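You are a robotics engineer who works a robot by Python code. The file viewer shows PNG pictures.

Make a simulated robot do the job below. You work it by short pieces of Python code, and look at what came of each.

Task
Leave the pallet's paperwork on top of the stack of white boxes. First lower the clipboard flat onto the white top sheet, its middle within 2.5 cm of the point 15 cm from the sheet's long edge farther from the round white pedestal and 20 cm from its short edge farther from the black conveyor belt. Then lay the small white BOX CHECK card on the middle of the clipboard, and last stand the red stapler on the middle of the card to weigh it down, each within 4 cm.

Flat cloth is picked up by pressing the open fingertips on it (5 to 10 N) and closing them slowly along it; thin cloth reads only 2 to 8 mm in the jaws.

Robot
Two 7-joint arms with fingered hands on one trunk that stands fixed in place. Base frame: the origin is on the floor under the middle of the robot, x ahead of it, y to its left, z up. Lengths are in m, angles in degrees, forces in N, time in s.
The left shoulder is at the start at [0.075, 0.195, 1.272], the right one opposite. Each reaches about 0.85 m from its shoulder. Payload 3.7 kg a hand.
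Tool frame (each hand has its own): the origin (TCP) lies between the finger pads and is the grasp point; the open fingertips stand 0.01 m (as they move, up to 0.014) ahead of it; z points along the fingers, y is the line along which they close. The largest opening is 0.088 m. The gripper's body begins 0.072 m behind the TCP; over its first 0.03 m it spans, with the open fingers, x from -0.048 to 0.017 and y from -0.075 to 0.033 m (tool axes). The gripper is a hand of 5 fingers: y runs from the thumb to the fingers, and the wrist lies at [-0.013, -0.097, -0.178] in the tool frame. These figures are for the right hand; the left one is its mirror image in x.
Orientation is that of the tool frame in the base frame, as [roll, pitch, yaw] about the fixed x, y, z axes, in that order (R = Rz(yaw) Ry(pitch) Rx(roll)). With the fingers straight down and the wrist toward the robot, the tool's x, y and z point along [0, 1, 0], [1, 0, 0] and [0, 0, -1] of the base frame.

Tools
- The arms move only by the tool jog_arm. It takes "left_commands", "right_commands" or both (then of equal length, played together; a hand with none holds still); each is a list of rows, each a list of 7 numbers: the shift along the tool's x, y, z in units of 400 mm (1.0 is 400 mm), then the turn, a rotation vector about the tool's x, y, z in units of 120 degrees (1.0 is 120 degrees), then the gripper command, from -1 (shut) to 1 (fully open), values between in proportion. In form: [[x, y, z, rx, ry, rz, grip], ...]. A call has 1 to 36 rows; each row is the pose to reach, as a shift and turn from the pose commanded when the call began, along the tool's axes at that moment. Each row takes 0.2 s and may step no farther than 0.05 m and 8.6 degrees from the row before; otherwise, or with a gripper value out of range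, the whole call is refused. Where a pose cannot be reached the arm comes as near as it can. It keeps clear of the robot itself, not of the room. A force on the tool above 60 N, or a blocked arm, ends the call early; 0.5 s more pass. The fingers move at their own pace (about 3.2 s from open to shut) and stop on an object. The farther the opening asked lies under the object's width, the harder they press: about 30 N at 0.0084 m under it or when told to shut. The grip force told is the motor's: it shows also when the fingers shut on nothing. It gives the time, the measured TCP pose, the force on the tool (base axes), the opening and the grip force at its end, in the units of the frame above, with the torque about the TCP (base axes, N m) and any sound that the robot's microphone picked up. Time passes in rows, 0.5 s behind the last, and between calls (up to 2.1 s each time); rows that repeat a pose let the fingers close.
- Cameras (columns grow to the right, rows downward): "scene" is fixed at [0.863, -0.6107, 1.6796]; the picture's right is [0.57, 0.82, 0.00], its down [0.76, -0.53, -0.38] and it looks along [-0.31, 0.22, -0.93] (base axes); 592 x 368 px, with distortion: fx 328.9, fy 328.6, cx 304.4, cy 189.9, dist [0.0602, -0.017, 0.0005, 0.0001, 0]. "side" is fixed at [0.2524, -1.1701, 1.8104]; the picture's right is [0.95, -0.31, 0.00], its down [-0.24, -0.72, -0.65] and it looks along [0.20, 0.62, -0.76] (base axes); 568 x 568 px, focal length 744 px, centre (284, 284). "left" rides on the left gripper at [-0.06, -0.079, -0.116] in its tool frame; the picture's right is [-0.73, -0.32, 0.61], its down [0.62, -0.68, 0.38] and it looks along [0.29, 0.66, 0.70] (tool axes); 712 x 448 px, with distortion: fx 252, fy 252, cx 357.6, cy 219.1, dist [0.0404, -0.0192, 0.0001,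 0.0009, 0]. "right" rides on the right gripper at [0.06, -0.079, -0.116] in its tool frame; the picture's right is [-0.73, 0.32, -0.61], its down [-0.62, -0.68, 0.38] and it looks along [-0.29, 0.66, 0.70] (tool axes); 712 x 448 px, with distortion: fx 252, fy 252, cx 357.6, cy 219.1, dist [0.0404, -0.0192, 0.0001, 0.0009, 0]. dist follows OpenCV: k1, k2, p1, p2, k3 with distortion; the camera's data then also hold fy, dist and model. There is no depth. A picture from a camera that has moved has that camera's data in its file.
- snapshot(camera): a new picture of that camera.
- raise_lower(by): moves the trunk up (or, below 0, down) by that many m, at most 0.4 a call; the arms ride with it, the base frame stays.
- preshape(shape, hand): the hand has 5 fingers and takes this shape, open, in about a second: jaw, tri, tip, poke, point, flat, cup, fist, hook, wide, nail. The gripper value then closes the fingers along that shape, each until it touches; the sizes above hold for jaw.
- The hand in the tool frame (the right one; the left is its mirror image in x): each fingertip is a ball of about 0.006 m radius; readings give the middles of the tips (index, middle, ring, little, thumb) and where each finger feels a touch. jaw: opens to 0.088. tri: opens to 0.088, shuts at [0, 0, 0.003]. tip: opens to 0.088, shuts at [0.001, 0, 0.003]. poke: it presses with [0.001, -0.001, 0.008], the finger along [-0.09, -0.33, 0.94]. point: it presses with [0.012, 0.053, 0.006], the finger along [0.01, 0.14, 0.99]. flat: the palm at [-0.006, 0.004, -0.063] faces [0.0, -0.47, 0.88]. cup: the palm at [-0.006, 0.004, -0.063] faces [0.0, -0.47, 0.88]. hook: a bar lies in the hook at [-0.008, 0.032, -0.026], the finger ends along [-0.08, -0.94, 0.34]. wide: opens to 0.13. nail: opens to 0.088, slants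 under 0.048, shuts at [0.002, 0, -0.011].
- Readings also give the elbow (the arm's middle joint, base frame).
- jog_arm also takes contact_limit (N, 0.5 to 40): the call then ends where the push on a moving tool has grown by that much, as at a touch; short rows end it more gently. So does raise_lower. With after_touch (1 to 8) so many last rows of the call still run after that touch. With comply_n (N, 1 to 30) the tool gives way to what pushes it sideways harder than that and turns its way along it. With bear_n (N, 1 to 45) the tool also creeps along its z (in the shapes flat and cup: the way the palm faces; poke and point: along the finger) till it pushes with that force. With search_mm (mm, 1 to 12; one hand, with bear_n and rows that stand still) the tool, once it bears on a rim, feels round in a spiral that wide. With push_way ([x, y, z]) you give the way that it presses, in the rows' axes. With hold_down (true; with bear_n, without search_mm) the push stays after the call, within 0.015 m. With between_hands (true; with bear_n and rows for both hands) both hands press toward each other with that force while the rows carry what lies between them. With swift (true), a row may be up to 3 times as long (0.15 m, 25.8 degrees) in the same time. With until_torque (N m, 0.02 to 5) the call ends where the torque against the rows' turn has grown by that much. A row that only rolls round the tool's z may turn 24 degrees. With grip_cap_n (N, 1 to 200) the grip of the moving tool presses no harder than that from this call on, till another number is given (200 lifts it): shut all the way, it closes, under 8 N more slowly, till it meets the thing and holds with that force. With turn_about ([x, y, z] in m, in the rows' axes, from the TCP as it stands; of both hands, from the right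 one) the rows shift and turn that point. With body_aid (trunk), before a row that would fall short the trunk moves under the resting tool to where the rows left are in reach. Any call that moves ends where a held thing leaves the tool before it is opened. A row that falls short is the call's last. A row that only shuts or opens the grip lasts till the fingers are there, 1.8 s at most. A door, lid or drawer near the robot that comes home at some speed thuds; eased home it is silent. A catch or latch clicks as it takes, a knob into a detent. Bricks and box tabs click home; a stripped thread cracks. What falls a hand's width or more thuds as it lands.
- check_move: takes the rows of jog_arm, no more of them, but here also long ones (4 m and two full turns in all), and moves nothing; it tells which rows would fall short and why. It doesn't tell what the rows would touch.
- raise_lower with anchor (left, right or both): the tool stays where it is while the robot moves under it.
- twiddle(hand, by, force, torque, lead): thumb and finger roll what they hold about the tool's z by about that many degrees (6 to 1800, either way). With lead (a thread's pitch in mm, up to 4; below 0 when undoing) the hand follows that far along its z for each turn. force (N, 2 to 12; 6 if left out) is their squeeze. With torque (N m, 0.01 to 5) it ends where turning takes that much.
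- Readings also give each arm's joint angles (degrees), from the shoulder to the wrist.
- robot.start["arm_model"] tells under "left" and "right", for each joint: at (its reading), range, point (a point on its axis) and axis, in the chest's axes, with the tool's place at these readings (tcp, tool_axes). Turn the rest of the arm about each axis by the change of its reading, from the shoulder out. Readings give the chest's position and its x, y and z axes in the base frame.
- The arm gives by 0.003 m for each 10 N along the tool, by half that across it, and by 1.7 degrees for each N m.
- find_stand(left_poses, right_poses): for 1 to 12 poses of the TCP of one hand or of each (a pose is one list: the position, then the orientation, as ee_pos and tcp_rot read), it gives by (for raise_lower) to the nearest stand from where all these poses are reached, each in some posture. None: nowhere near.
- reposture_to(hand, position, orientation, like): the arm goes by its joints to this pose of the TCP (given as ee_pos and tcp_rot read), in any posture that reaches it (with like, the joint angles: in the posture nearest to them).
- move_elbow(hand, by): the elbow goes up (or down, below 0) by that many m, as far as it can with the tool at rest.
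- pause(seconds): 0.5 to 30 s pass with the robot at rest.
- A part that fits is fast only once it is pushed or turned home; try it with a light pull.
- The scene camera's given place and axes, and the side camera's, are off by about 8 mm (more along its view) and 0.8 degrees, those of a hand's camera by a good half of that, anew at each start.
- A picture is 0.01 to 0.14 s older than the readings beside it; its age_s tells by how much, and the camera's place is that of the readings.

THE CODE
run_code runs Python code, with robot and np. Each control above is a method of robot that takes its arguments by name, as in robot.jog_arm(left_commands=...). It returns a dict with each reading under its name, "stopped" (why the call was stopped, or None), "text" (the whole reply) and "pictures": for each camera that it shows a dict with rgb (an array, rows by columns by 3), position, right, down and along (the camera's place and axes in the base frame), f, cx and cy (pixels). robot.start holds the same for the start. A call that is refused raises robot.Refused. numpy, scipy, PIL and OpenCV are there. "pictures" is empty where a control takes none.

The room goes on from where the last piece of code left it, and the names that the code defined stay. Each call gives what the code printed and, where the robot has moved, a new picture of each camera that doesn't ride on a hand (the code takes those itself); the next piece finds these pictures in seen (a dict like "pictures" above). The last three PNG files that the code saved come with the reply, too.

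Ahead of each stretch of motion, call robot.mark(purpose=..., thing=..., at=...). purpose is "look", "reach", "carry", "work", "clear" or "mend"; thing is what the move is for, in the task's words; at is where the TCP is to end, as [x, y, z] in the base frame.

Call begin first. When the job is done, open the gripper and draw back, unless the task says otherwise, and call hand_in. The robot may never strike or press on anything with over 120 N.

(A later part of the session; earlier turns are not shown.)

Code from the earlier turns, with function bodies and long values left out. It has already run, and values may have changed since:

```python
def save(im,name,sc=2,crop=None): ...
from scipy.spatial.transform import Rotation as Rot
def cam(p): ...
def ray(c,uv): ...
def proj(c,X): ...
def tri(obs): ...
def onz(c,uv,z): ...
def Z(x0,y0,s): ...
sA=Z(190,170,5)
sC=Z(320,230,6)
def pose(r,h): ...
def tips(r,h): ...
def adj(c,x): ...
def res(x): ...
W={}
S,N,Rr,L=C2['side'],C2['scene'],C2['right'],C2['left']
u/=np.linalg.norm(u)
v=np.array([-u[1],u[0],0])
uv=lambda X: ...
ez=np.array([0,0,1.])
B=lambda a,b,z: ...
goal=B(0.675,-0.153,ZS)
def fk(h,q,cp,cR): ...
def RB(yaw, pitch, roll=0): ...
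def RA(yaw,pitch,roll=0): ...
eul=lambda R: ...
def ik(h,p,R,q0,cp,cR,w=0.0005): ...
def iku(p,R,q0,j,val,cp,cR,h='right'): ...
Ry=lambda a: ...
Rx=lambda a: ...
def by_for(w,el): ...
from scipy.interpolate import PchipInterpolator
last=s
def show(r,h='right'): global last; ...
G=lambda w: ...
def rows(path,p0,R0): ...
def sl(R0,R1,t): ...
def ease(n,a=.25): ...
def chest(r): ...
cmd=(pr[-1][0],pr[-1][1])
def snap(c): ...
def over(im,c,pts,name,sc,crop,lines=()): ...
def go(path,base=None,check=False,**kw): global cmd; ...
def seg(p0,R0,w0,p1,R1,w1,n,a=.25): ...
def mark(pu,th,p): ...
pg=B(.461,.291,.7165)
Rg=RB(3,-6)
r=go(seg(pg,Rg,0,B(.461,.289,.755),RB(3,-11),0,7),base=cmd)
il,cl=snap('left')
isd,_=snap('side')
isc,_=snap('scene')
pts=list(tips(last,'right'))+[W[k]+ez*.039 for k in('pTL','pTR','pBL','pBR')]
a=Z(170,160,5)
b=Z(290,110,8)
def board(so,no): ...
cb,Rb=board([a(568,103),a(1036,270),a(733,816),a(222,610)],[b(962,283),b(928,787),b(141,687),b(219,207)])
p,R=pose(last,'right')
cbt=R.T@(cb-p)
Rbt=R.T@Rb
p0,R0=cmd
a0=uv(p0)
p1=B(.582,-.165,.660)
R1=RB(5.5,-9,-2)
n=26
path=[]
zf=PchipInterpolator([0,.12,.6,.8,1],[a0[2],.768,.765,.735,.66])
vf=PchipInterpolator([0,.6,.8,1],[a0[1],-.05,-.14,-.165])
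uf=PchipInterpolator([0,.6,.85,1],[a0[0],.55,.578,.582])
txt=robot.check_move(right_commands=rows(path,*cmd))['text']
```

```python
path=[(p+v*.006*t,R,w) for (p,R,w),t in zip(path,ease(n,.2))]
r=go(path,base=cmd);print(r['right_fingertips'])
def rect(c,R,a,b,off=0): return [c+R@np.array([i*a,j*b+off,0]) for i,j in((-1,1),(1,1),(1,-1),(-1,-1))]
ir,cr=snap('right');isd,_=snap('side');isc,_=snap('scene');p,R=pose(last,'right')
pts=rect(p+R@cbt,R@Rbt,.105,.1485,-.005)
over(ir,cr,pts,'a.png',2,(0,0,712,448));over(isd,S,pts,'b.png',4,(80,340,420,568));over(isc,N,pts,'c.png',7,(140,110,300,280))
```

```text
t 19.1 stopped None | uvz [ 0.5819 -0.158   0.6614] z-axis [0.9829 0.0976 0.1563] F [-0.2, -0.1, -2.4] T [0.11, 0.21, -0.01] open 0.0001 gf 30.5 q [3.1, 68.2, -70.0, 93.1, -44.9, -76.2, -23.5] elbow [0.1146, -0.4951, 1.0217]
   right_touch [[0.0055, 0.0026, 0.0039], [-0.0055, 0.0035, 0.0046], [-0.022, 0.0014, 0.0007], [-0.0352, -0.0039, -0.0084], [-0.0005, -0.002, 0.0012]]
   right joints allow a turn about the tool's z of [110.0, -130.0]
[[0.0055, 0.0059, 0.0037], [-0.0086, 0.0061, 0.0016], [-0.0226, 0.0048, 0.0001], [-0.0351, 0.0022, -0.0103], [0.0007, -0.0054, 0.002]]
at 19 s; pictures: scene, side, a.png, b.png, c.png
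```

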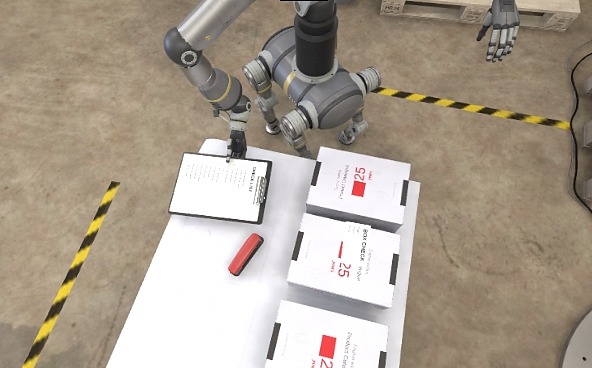

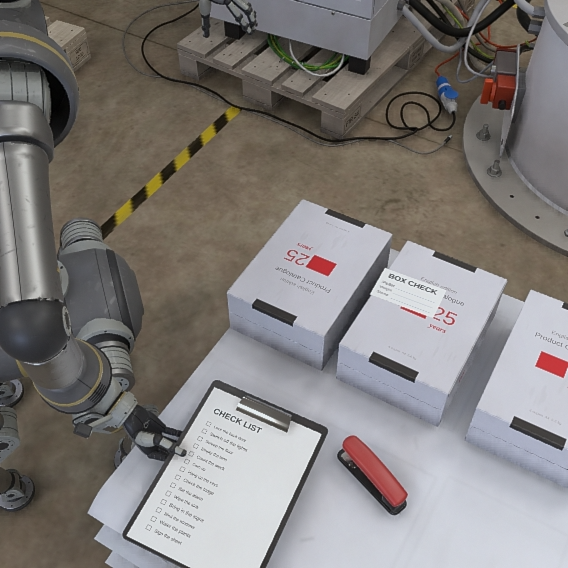

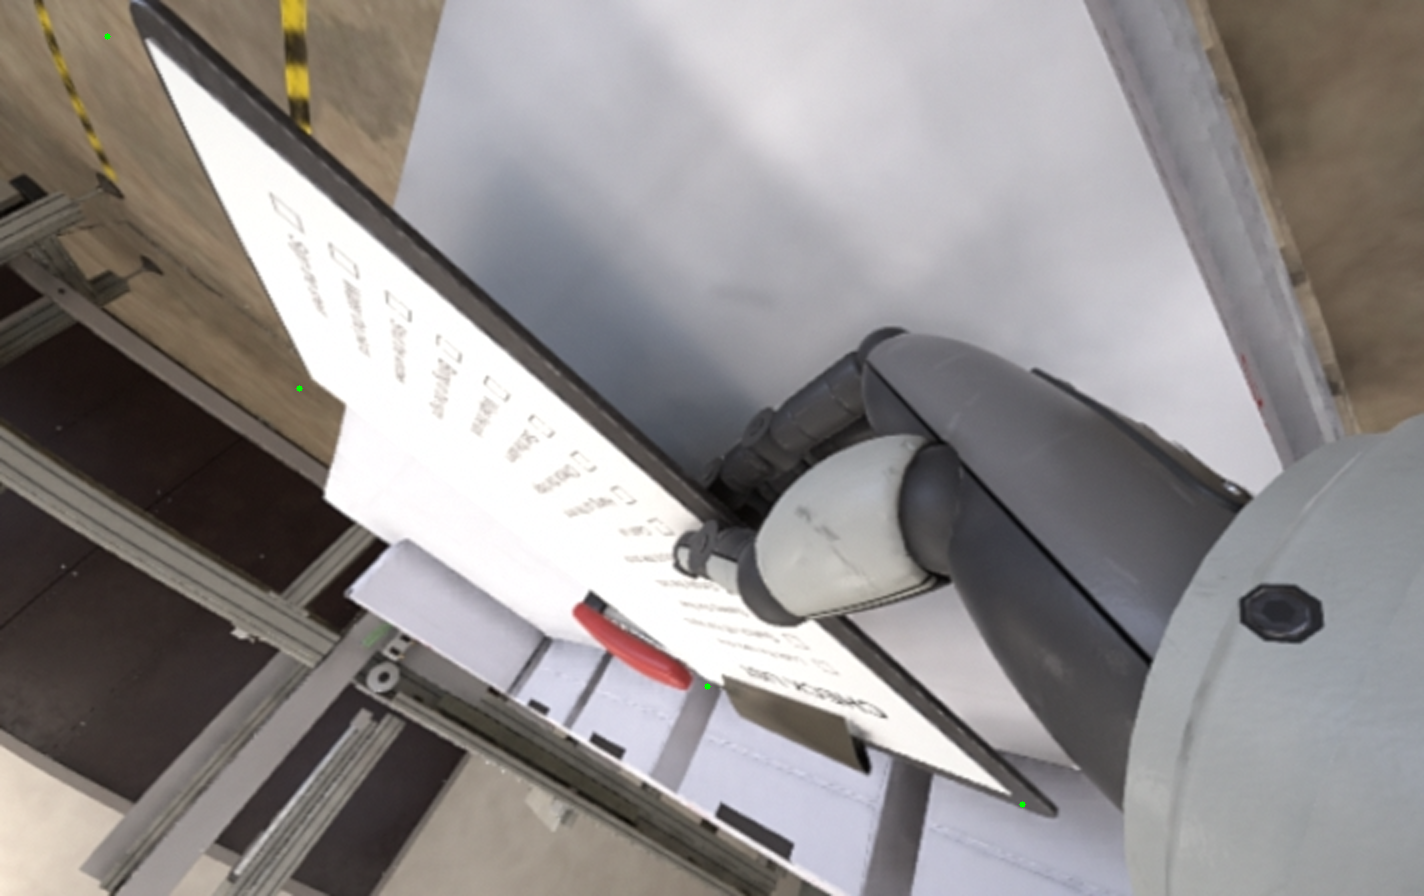

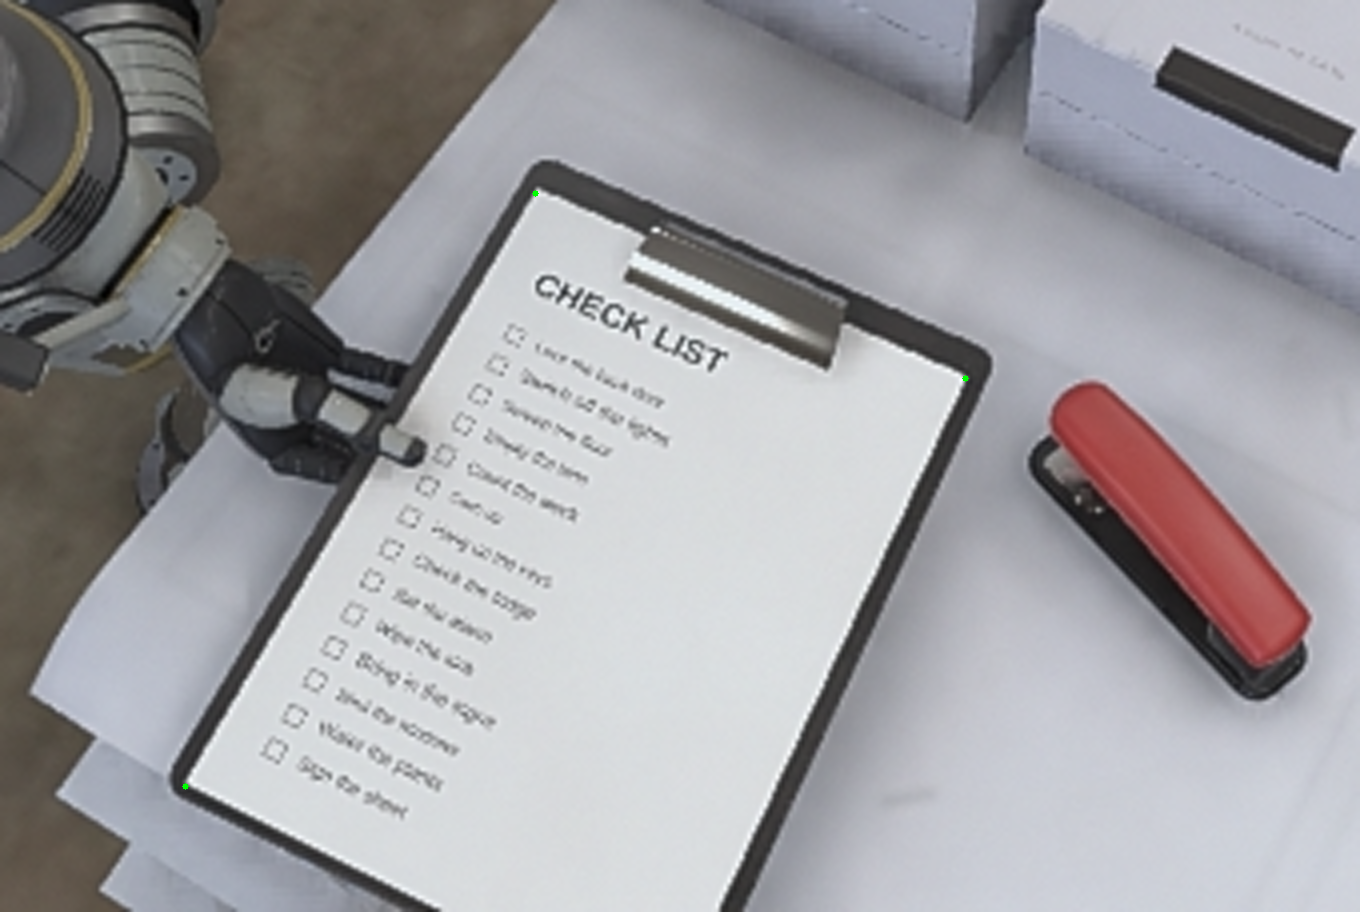

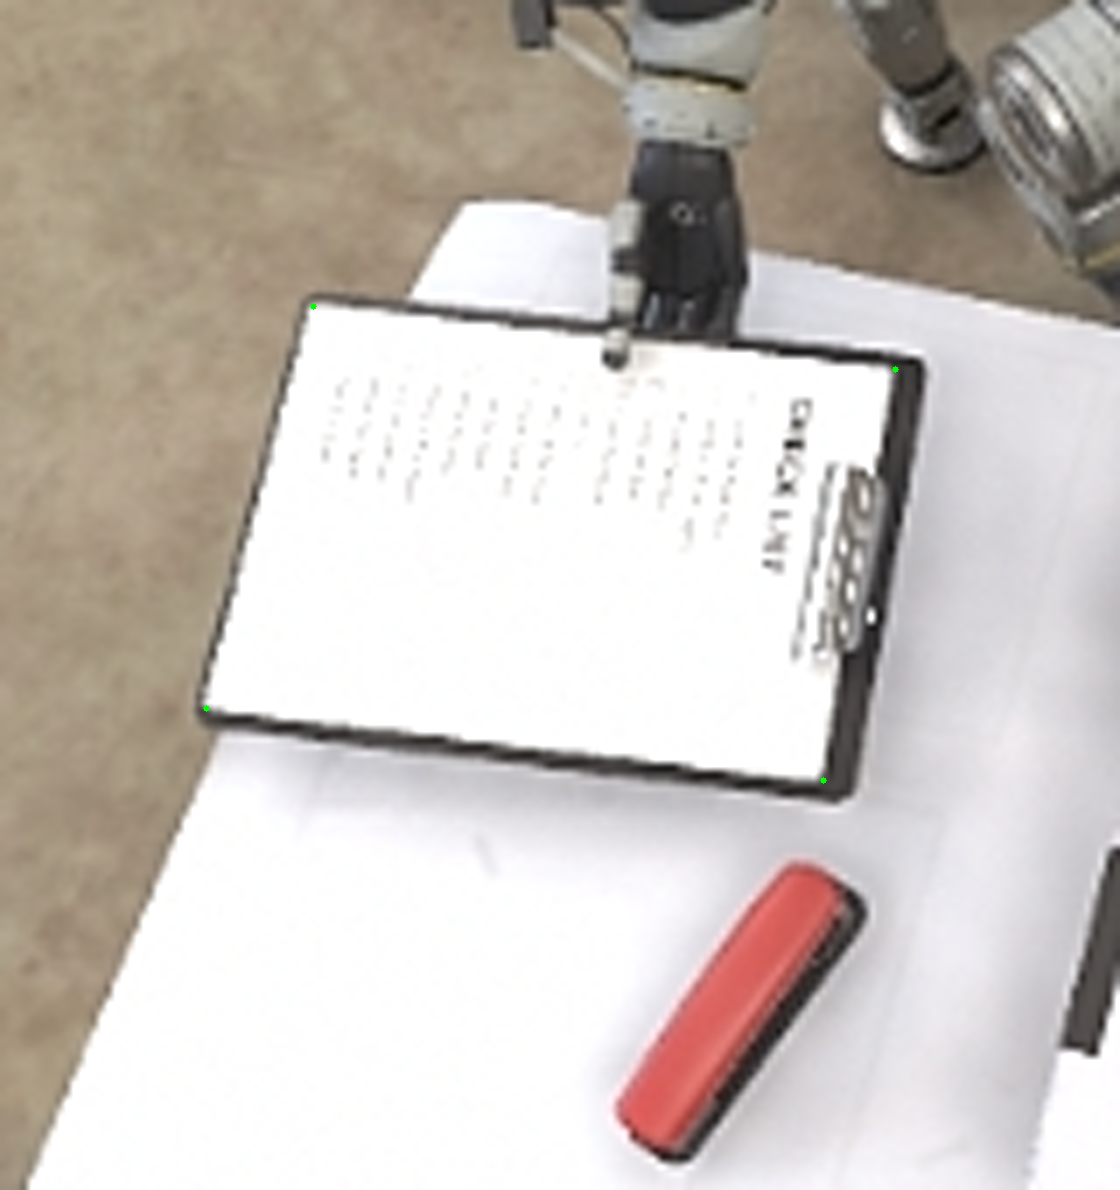

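```python
p1=B(.584,-.159,.631);R1=RB(5.5,14,-1)
mark('carry','clipboard',p1)
path=[(cmd[0]+(p1-cmd[0])*t,sl(cmd[1],R1,t**1.3),0) for t in ease(9)]
r=go(path,base=cmd,contact_limit=6);print(r['right_fingertips'])
ft=lambda w:np.array([0,w/2+.006,.003])
c0=p1+R1@ft(0);print(uv(c0))
path2=[]
for t in ease(10):
    w=.004+.032*t**.8;R=RB(5.5,14+28*t,-1+t);c=c0-u*.008*t;c[2]=c0[2]+(.6125-c0[2])*t
    path2.append((c-R@ft(w),R,w))
go(path2,base=cmd,check=True)
ir,cr=snap('right');save(ir,'a.png',2)
```

```text
t 21.4 stopped None | uvz [ 0.5851 -0.1583  0.6327] z-axis [ 0.9662  0.0935 -0.2402] F [0.4, -0.5, -1.0] T [-0.25, 0.1, 0.02] open 0.0001 gf 30.2 q [5.8, 76.5, -70.0, 98.5, -31.0, -52.0, -28.0] elbow [0.1337, -0.5131, 1.0628]
   right_touch [[0.0053, 0.0016, 0.0031], [-0.0087, 0.0008, 0.0025], [-0.0222, 0.0006, 0.0002], [-0.0361, 0.0025, -0.0096], [0.0007, -0.0019, 0.0012]]
   right joints allow a turn about the tool's z of [170.0, -170.0]
[[0.0049, 0.0055, 0.0026], [-0.0097, 0.0067, 0.0026], [-0.0232, 0.0047, 0.0005], [-0.0348, 0.0051, -0.0102], [0.0, -0.005, 0.0023]]
[ 0.5855 -0.159   0.6245]
every row is in reach
right fingertips at the last pose, as now bent (base frame): [[0.273, -0.549, 0.629], [0.282, -0.537, 0.629], [0.291, -0.527, 0.63], [0.293, -0.512, 0.637], [0.28, -0.549, 0.637]]
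at 21 s; pictures: scene, side, a.png
```

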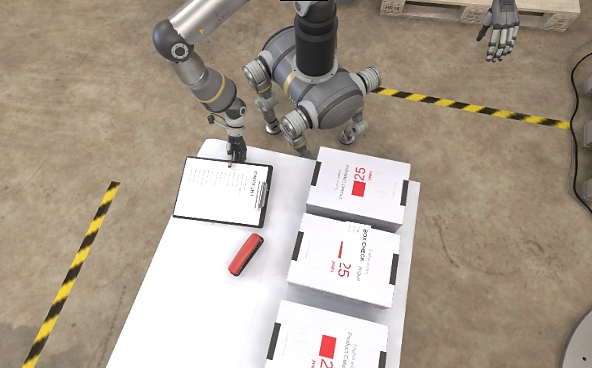

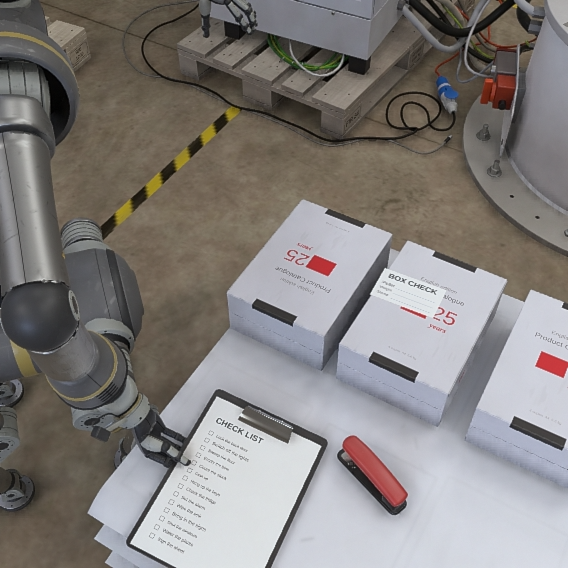

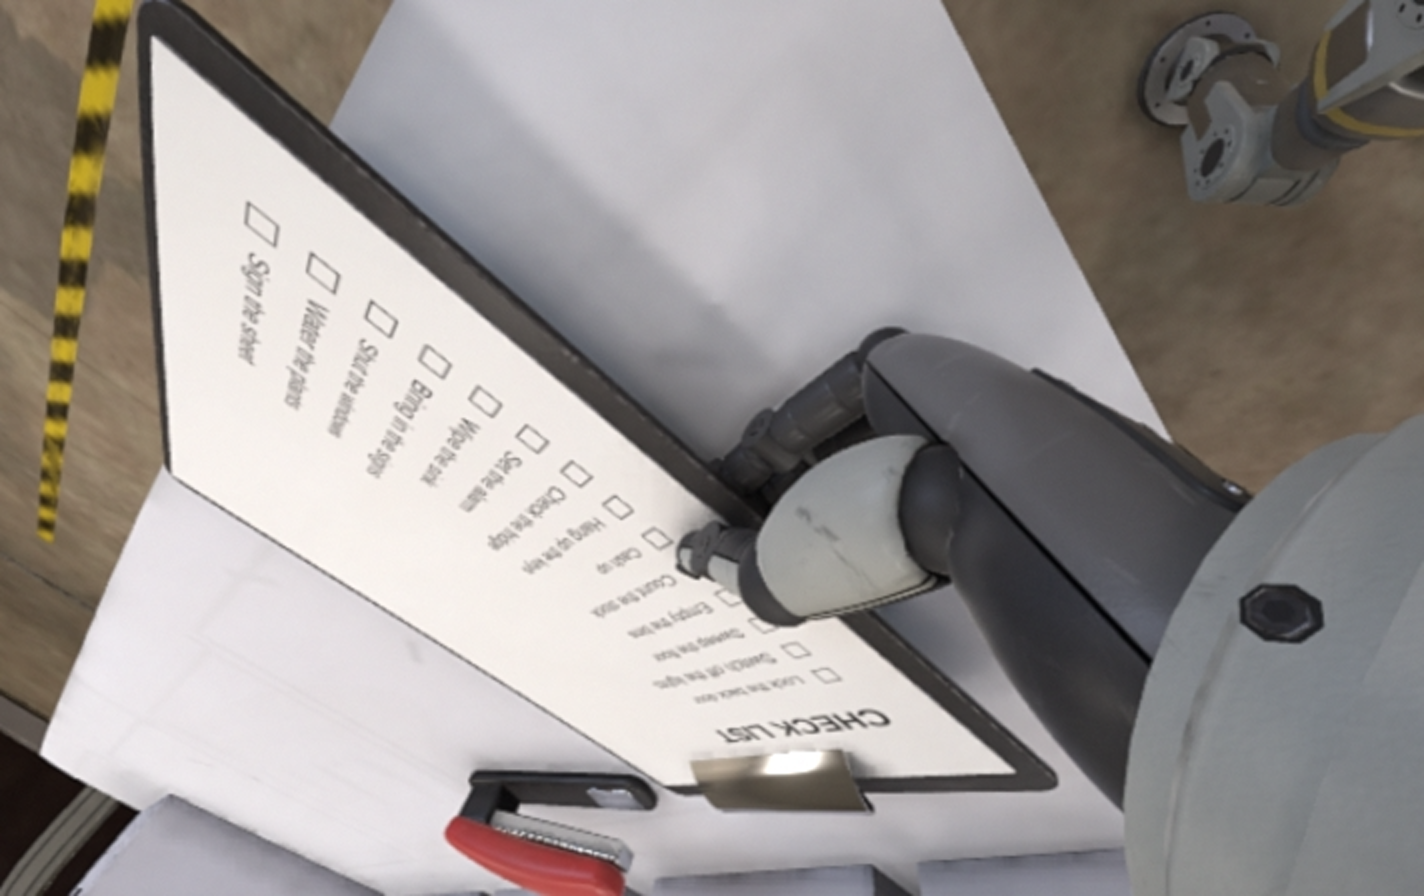

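```python
path2=[];N2=20
for i in range(1,N2+1):
    t=min(1,i/10);t=t*t*(3-2*t)*.5+t*.5
    w=.004+.032*t**.8;R=RB(5.5,14+28*t+4*max(0,i-10)/10,-1+t)
    c=c0-u*(.009*min(1,i/10)**1.5+.027*max(0,i-10)/10);c[2]=c0[2]+(.610-c0[2])*t**1.5
    path2.append((c-R@ft(w),R,w))
mark('clear','clipboard',path2[-1][0])
r=go(path2,base=cmd,contact_limit=6);print(r['right_fingertips'],[uv(x) for x in tips(r,'right')])
ir,cr=snap('right');isd,_=snap('side');isc,_=snap('scene')
pts=[goal+ez*.004]
over(ir,cr,pts,'a.png',2,(0,0,712,448));over(isd,S,pts,'b.png',4,(80,340,420,568));over(isc,N,pts,'c.png',7,(140,110,300,280))
```

```text
t 25.8 stopped None | uvz [ 0.5665 -0.1559  0.6296] z-axis [ 0.6937  0.0695 -0.7169] F [-0.2, -0.7, -0.5] T [-0.01, -0.01, 0.01] open 0.0367 gf 0.0 q [15.9, 87.0, -72.8, 101.3, 24.0, -20.9, -71.9] elbow [0.1521, -0.5255, 1.1202]
   right joints allow a turn about the tool's z of [10.0, -180.0]
[[0.0048, 0.024, 0.0033], [-0.0089, 0.0245, 0.0034], [-0.0233, 0.0251, 0.0009], [-0.035, 0.0267, -0.0101], [0.0, -0.0245, 0.0018]] [array([ 0.5521, -0.1623,  0.6105]), array([ 0.5505, -0.1487,  0.6101]), array([ 0.5468, -0.1345,  0.6114]), array([ 0.5369, -0.1238,  0.6182]), array([ 0.5852, -0.154 ,  0.6454])]
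at 26 s; pictures: scene, side, a.png, b.png, c.png
```

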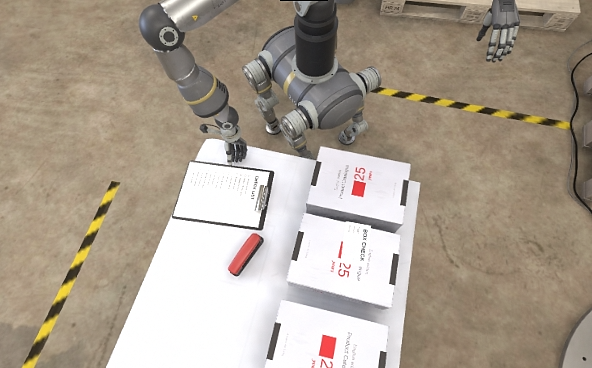

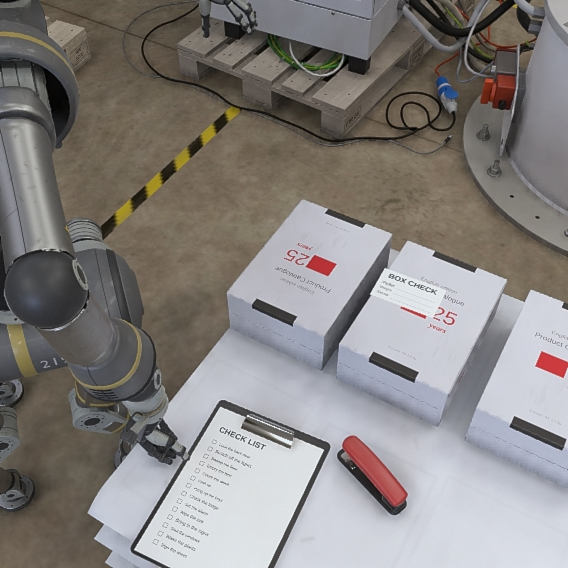

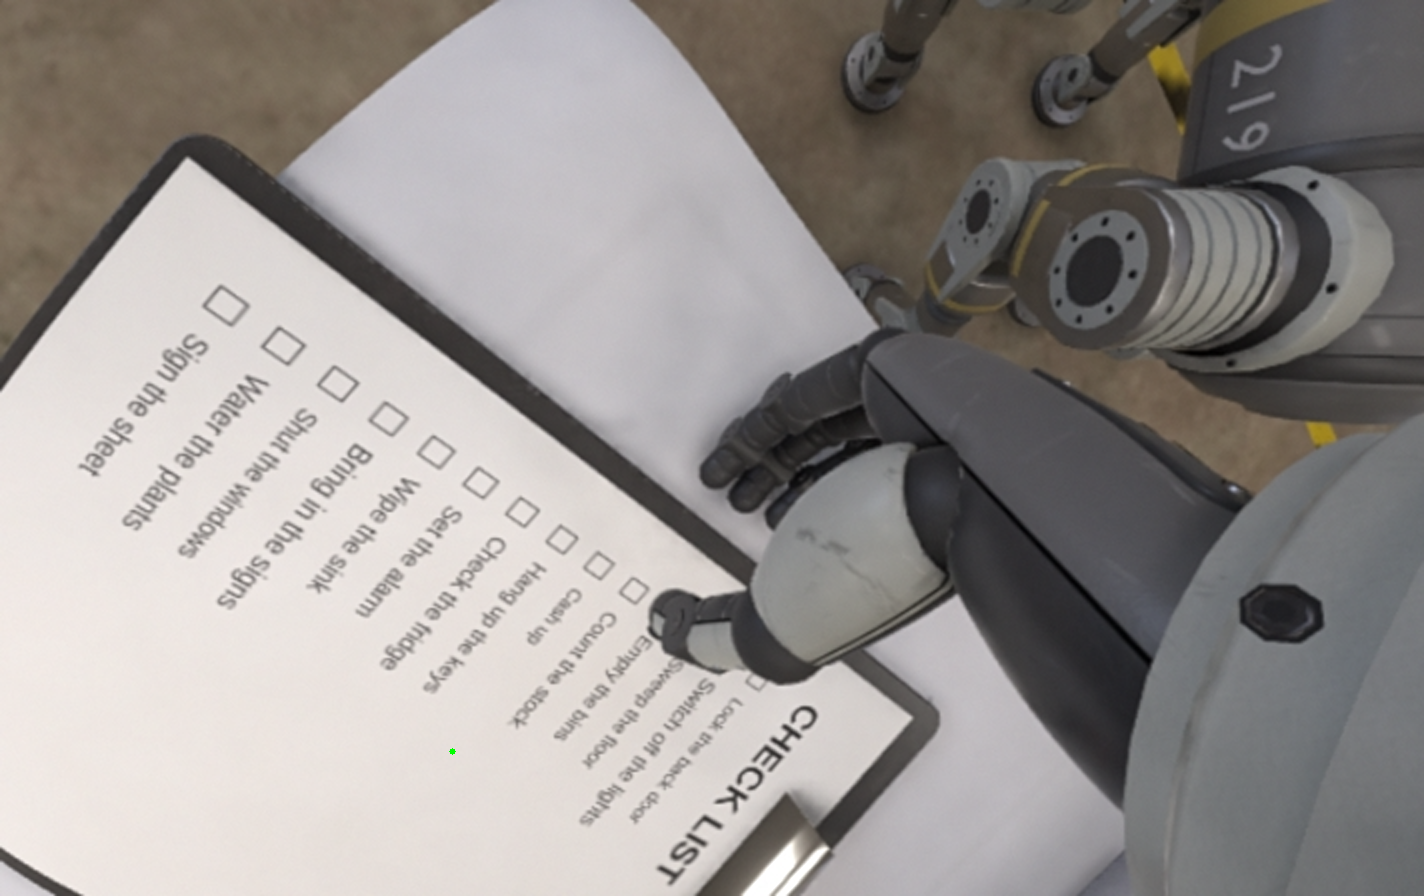

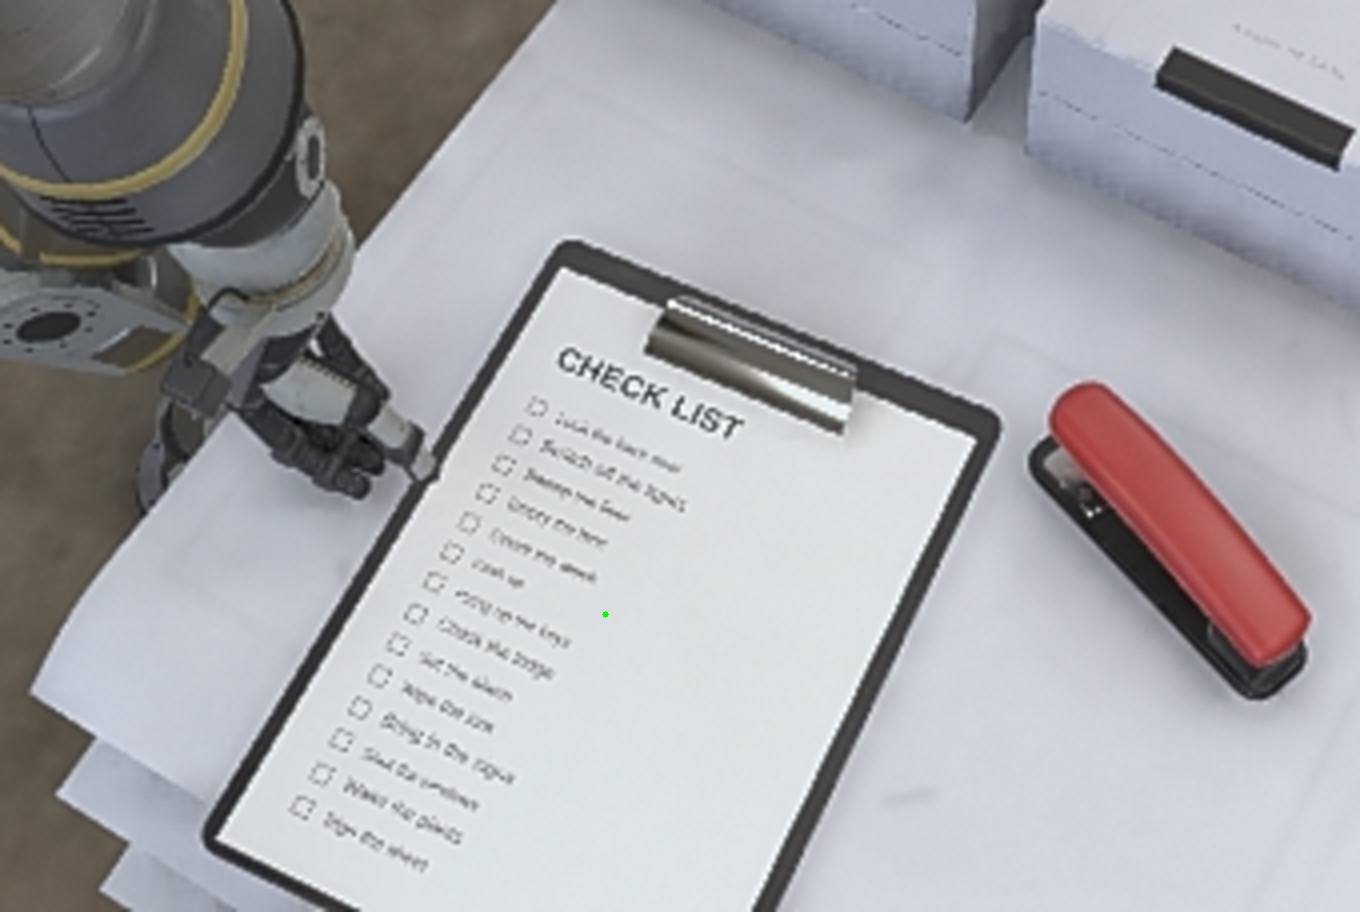

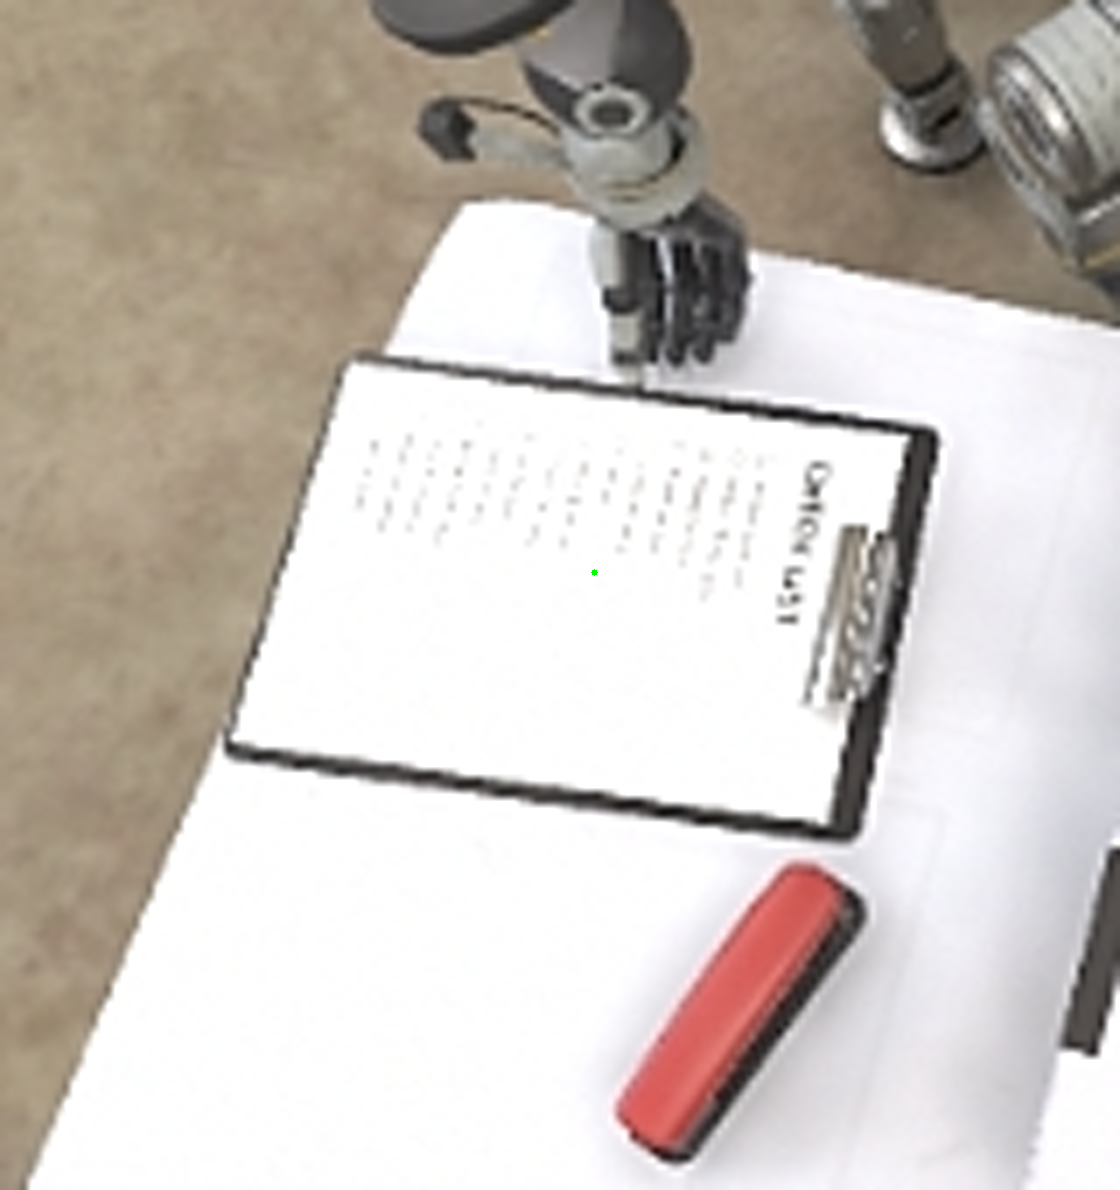

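```python
a=Z(80,340,4);b=Z(140,110,7);h=Z(0,0,2)
TLc=tri([(S,a(560,266)),(N,b(910,437)),(cr,h(914,717))]);TRc=tri([(S,a(977,438)),(N,b(829,822))]);BLc=tri([(S,a(218,836)),(N,b(353,364)),(cr,h(187,156))])
for x in(TLc,TRc,BLc):print(uv(x[0]),x[1])
BRc=onz(N,b(232,740),.607);print(uv(BRc))
ey=(TLc[0]-BLc[0]);ey/=np.linalg.norm(ey)
cb=(TLc[0]+TRc[0]+BLc[0]+BRc)/4+ey*.005;print('centre',uv(cb),np.degrees(np.arctan2(-ey@u,ey@v)))
print('edges by hand cam',[uv(onz(cr,h(*q),.603)) for q in[(283,173),(380,90),(750,150),(875,325)]])
cardc=[onz(S,sC(*q),.7135) for q in[(391,228),(759,364),(676,526),(300,388)]];print([uv(x) for x in cardc],uv(np.mean(cardc,0)))
print(last['chest position'],last['trunk travel left (down, up)'])
```

```text
[ 0.5621 -0.0187  0.6022] [array([-0.1,  0.8]), array([ 0.2, -0.1]), array([1. , 0.9])]
[0.7726 0.0008 0.6064] [array([-0.1, -0. ]), array([-0.,  0.])]
[ 0.5901 -0.3134  0.6037] [array([-0.5,  0.5]), array([ 0.6, -0. ]), array([-4.3, -0.3])]
[ 0.8004 -0.2954  0.607 ]
centre [ 0.6808 -0.1517  0.6048] 5.438475137123575
edges by hand cam [array([ 0.5759, -0.2969,  0.603 ]), array([ 0.5436, -0.2958,  0.603 ]), array([ 0.4757, -0.2248,  0.603 ]), array([ 0.4767, -0.157 ,  0.603 ])]
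[array([0.7117, 0.3572, 0.7135]), array([0.8383, 0.3636, 0.7135]), array([0.8413, 0.2893, 0.7135]), array([0.7161, 0.2806, 0.7135])] [0.7769 0.3227 0.7135]
[0.1295, 0.0002, 1.1749] [-0.19, 0.226]
at 26 s; pictures: none, as the robot has not moved
```

```python
Rd=RA(75,96);fo=np.array([-.003,.021,.003])
ph=B(.777,.328,.845)-Rd@fo
p0,R0=pose(last,'right');a0=uv(p0);a1=uv(ph);n=22;path=[]
for t in ease(n,.2):
    th=t**1.6;tz=1-(1-t)**2.5
    path.append((B(a0[0]+(a1[0]-a0[0])*th,a0[1]+(a1[1]-a0[1])*th,a0[2]+(a1[2]-a0[2])*tz),sl(R0,Rd,t),.036-.006*t))
print(np.degrees(Rot.from_matrix(R0.T@Rd).magnitude()))
cp,cR=chest(last);q=np.array(last['right_joint angles'])
for p,R,w in path[1::2]:
    q,e=ik('right',p,R,q,cp,cR);print(uv(p),np.round(q),round(e,3))
go(path,check=True)
```

```text
115.15103143485601
[ 0.5671 -0.1546  0.6436] [ 16.  89. -73. 103.  28. -20. -72.] 0.0
[ 0.5718 -0.1436  0.6822] [ 16.  96. -70. 109.  40. -19. -73.] 0.001
[ 0.5839 -0.1159  0.7301] [ 15. 103. -63. 114.  64. -18. -80.] 0.001
[ 0.6007 -0.0772  0.769 ] [ 20. 106. -58. 115.  86. -23. -85.] 0.001
[ 0.6215 -0.0295  0.7991] [ 25. 104. -51. 113.  96. -31. -80.] 0.0
[0.6458 0.0262 0.8213] [ 29.  97. -42. 109.  96. -42. -67.] 0.0
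[0.6732 0.0893 0.8364] [ 39.  83. -38. 102.  90. -55. -52.] 0.0
[0.7036 0.1591 0.8454] [ 52.  70. -39.  91.  83. -63. -40.] 0.0
[0.7364 0.2345 0.8494] [ 63.  56. -41.  77.  76. -66. -31.] 0.0
[0.7605 0.2898 0.8502] [ 71.  47. -42.  64.  72. -66. -27.] 0.0
[0.7688 0.3089 0.8502] [ 74.  43. -43.  58.  71. -65. -26.] 0.0
every row is in reach
right fingertips at the last pose, as now bent (base frame): [[0.761, -0.355, 0.845], [0.767, -0.367, 0.845], [0.774, -0.379, 0.848], [0.782, -0.389, 0.858], [0.72, -0.38, 0.851]]
at 26 s; pictures: scene, side
```

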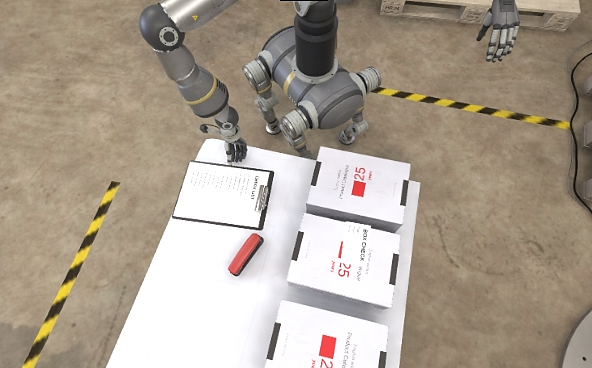

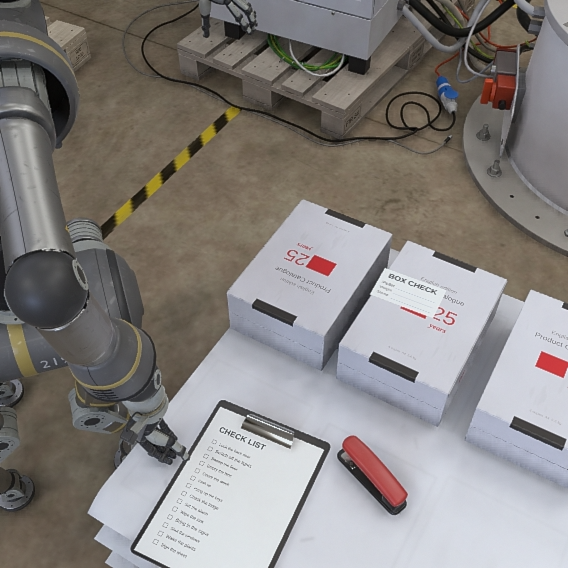

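```python
mark('reach','BOX CHECK card',B(.777,.328,.720)-Rd@fo)
r=go(path)
if not r['stopped']:
    r=robot.raise_lower(by=-0.1);show(r);print(r['chest position'],r['chest axes'],r['left_ee_pos'])
ir,cr=snap('right');il,cl=snap('left')
pts=list(tips(last,'right'))+cardc+[W['b2BL'],W['t1a'],W['t1b']]
over(ir,cr,pts,'a.png',2,(0,0,712,448));over(il,cl,pts,'b.png',3,(350,0,712,300))
```

```text
t 30.5 stopped None | uvz [0.7694 0.3072 0.8506] z-axis [-0.0319 -0.1051 -0.994 ] F [-0.5, 0.2, 0.4] T [-0.02, 0.0, 0.01] open 0.0306 gf 0.0 q [71.4, 40.9, -35.6, 57.9, 65.9, -67.9, -27.2] elbow [0.37, -0.402, 1.0245]
   right joints allow a turn about the tool's z of [130.0, -30.0]
t 32.3 stopped None | uvz [0.7679 0.3086 0.7527] z-axis [-0.0272 -0.1009 -0.9945] F [0.1, -0.2, 0.4] T [0.0, -0.02, -0.01] open 0.0306 gf 0.0 q [69.7, 47.6, -17.5, 84.8, 61.4, -75.4, -18.6] elbow [0.376, -0.4349, 0.8807]
[0.2152, -0.0004, 1.0743] [[0.7852, -0.0001, -0.6192], [0.0, 1.0, -0.0001], [0.6192, 0.0, 0.7852]] [0.5658, 0.1698, 0.8556]
at 32 s; pictures: scene, side, a.png, b.png
```

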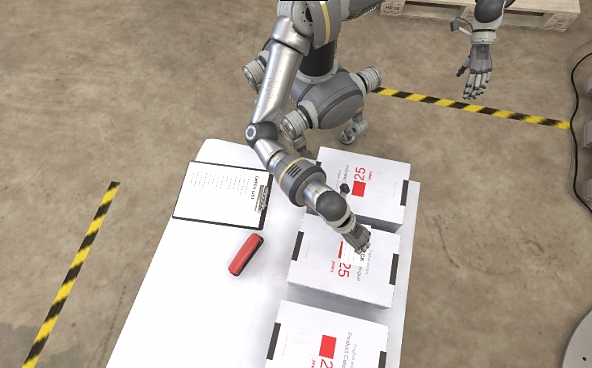

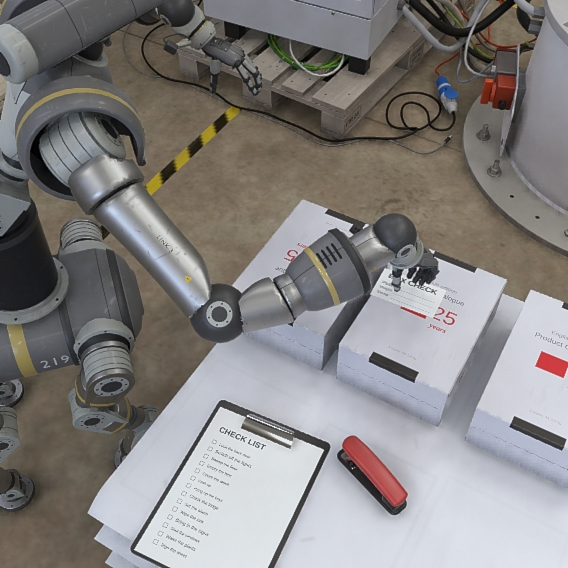

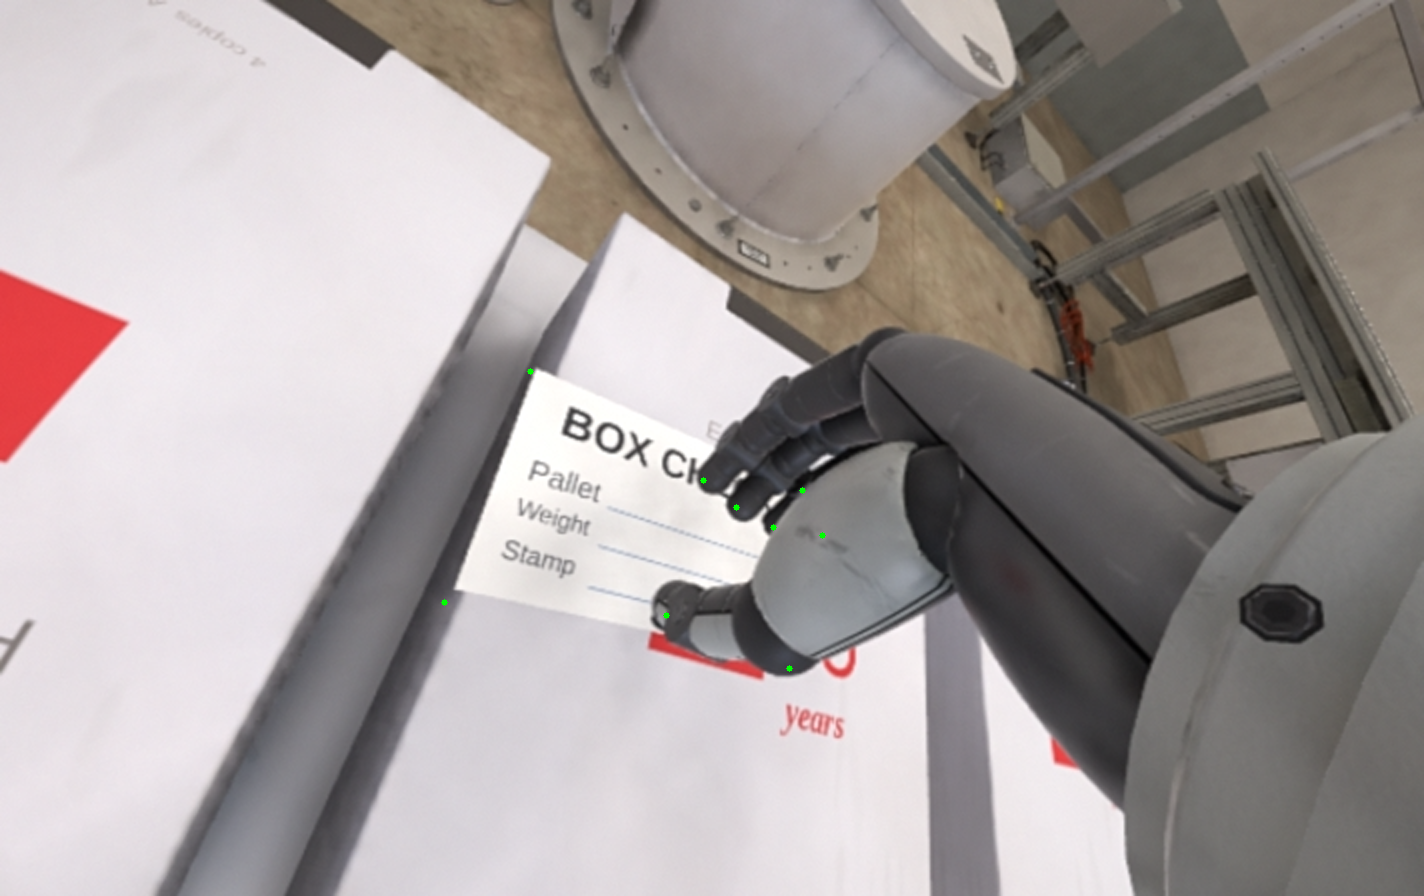

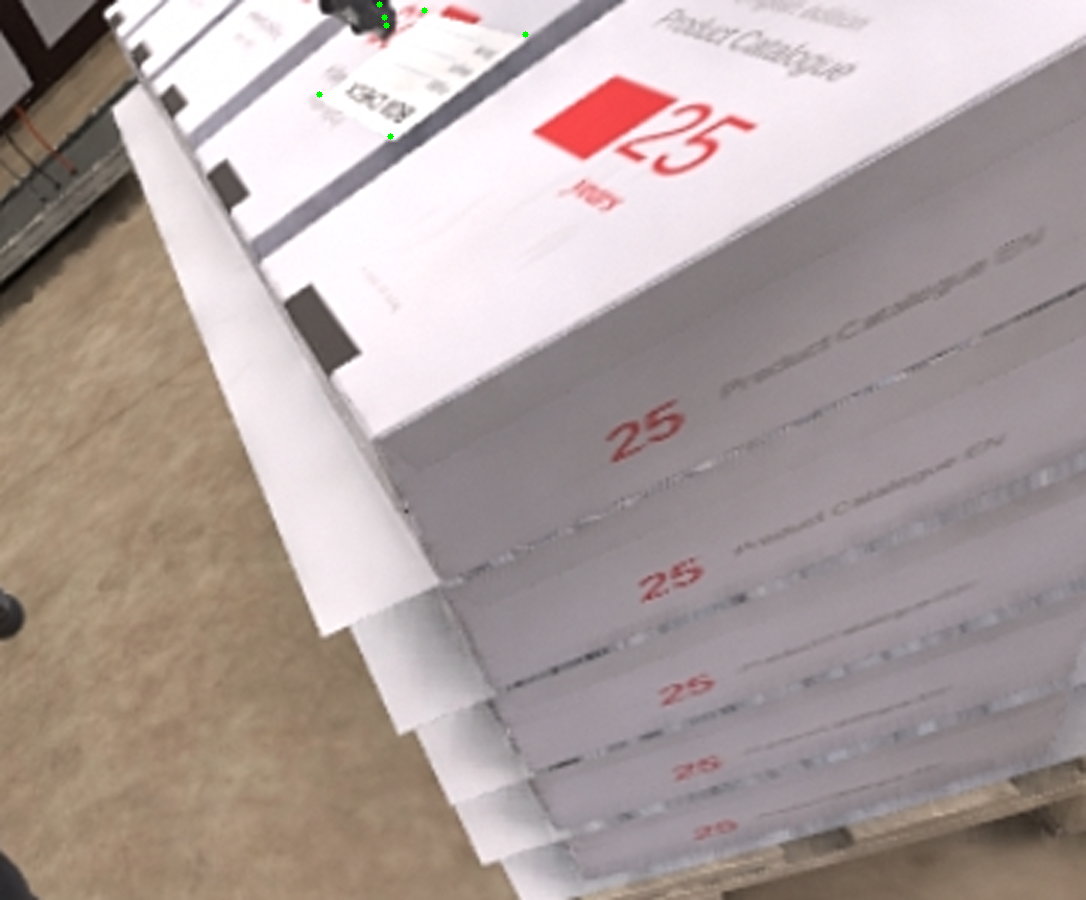

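```python
p0,R0=pose(last,'right');p1=B(.777,.328,.713)-Rd@fo
r=go(seg(p0,R0,.03,p1+ez*.012,Rd,.03,5,0)+seg(p1+ez*.012,Rd,.03,p1,Rd,.03,8,0),contact_limit=2)
print([uv(x) for x in tips(r,'right')])
```

```text
t 34.7 stopped stopped in row 10 (right hand): the force on the tool changed by as much as was asked; the commanded pose now lies on the row's line, as far along as the tool got | uvz [0.7706 0.3095 0.7254] z-axis [-0.031  -0.1017 -0.9943] F [-0.3, -0.6, 0.2] T [0.0, -0.04, 0.0] open 0.032 gf 0.0 q [68.2, 46.3, -18.0, 82.4, 60.7, -72.5, -20.5] elbow [0.3748, -0.4272, 0.8721]
   right joints allow a turn about the tool's z of [180.0, -80.0]
   stopped in row 10 (right hand) the force on the tool changed by as much as was asked; the commanded pose now lies on the row's line, as far along as the tool got
[array([0.7706, 0.3306, 0.7202]), array([0.7852, 0.3276, 0.7198]), array([0.7984, 0.3244, 0.7231]), array([0.8108, 0.3244, 0.7327]), array([0.765 , 0.2879, 0.7262])]
at 35 s; pictures: scene, side
```

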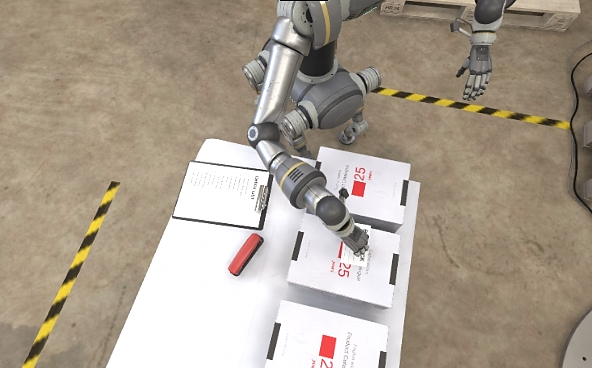

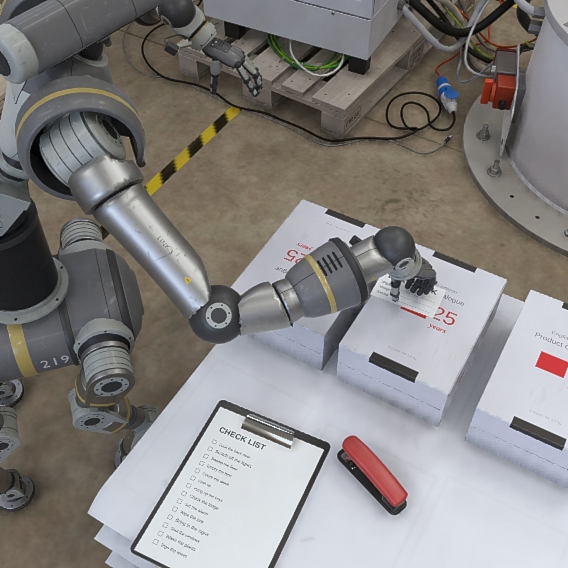

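```python
p0,R0=pose(last,'right');pd0=p0.copy()
mark('work','BOX CHECK card',p0-v*.160)
path=[(p0,R0,.03)]*2+seg(p0,R0,.03,p0-v*.10,R0,.03,12)
r=go(path,bear_n=3,push_way=[float(x) for x in R0.T@-ez])
ir,cr=snap('right');isd,_=snap('side');d=pose(last,'right')[0]-pd0;d[2]=0
pts=[x+d for x in cardc]+[W['b2BL'],W['t1a'],W['t1b']]
over(ir,cr,pts,'a.png',2,(0,0,712,448));over(isd,S,pts,'b.png',6,(320,230,520,440))
```

```text
t 37.8 stopped None | uvz [0.77   0.2088 0.7241] z-axis [-0.0304 -0.1001 -0.9945] F [1.0, 0.4, 1.7] T [0.02, -0.03, -0.01] open 0.0315 gf 0.1 q [49.7, 58.1, -5.9, 90.3, 71.4, -68.2, -24.9] elbow [0.2965, -0.4769, 0.8906]
   right_touch [[0.0088, 0.0216, 0.0103], None, None, None, None]
   right joints allow a turn about the tool's z of [110.0, -140.0]
at 38 s; pictures: scene, side, a.png, b.png
```

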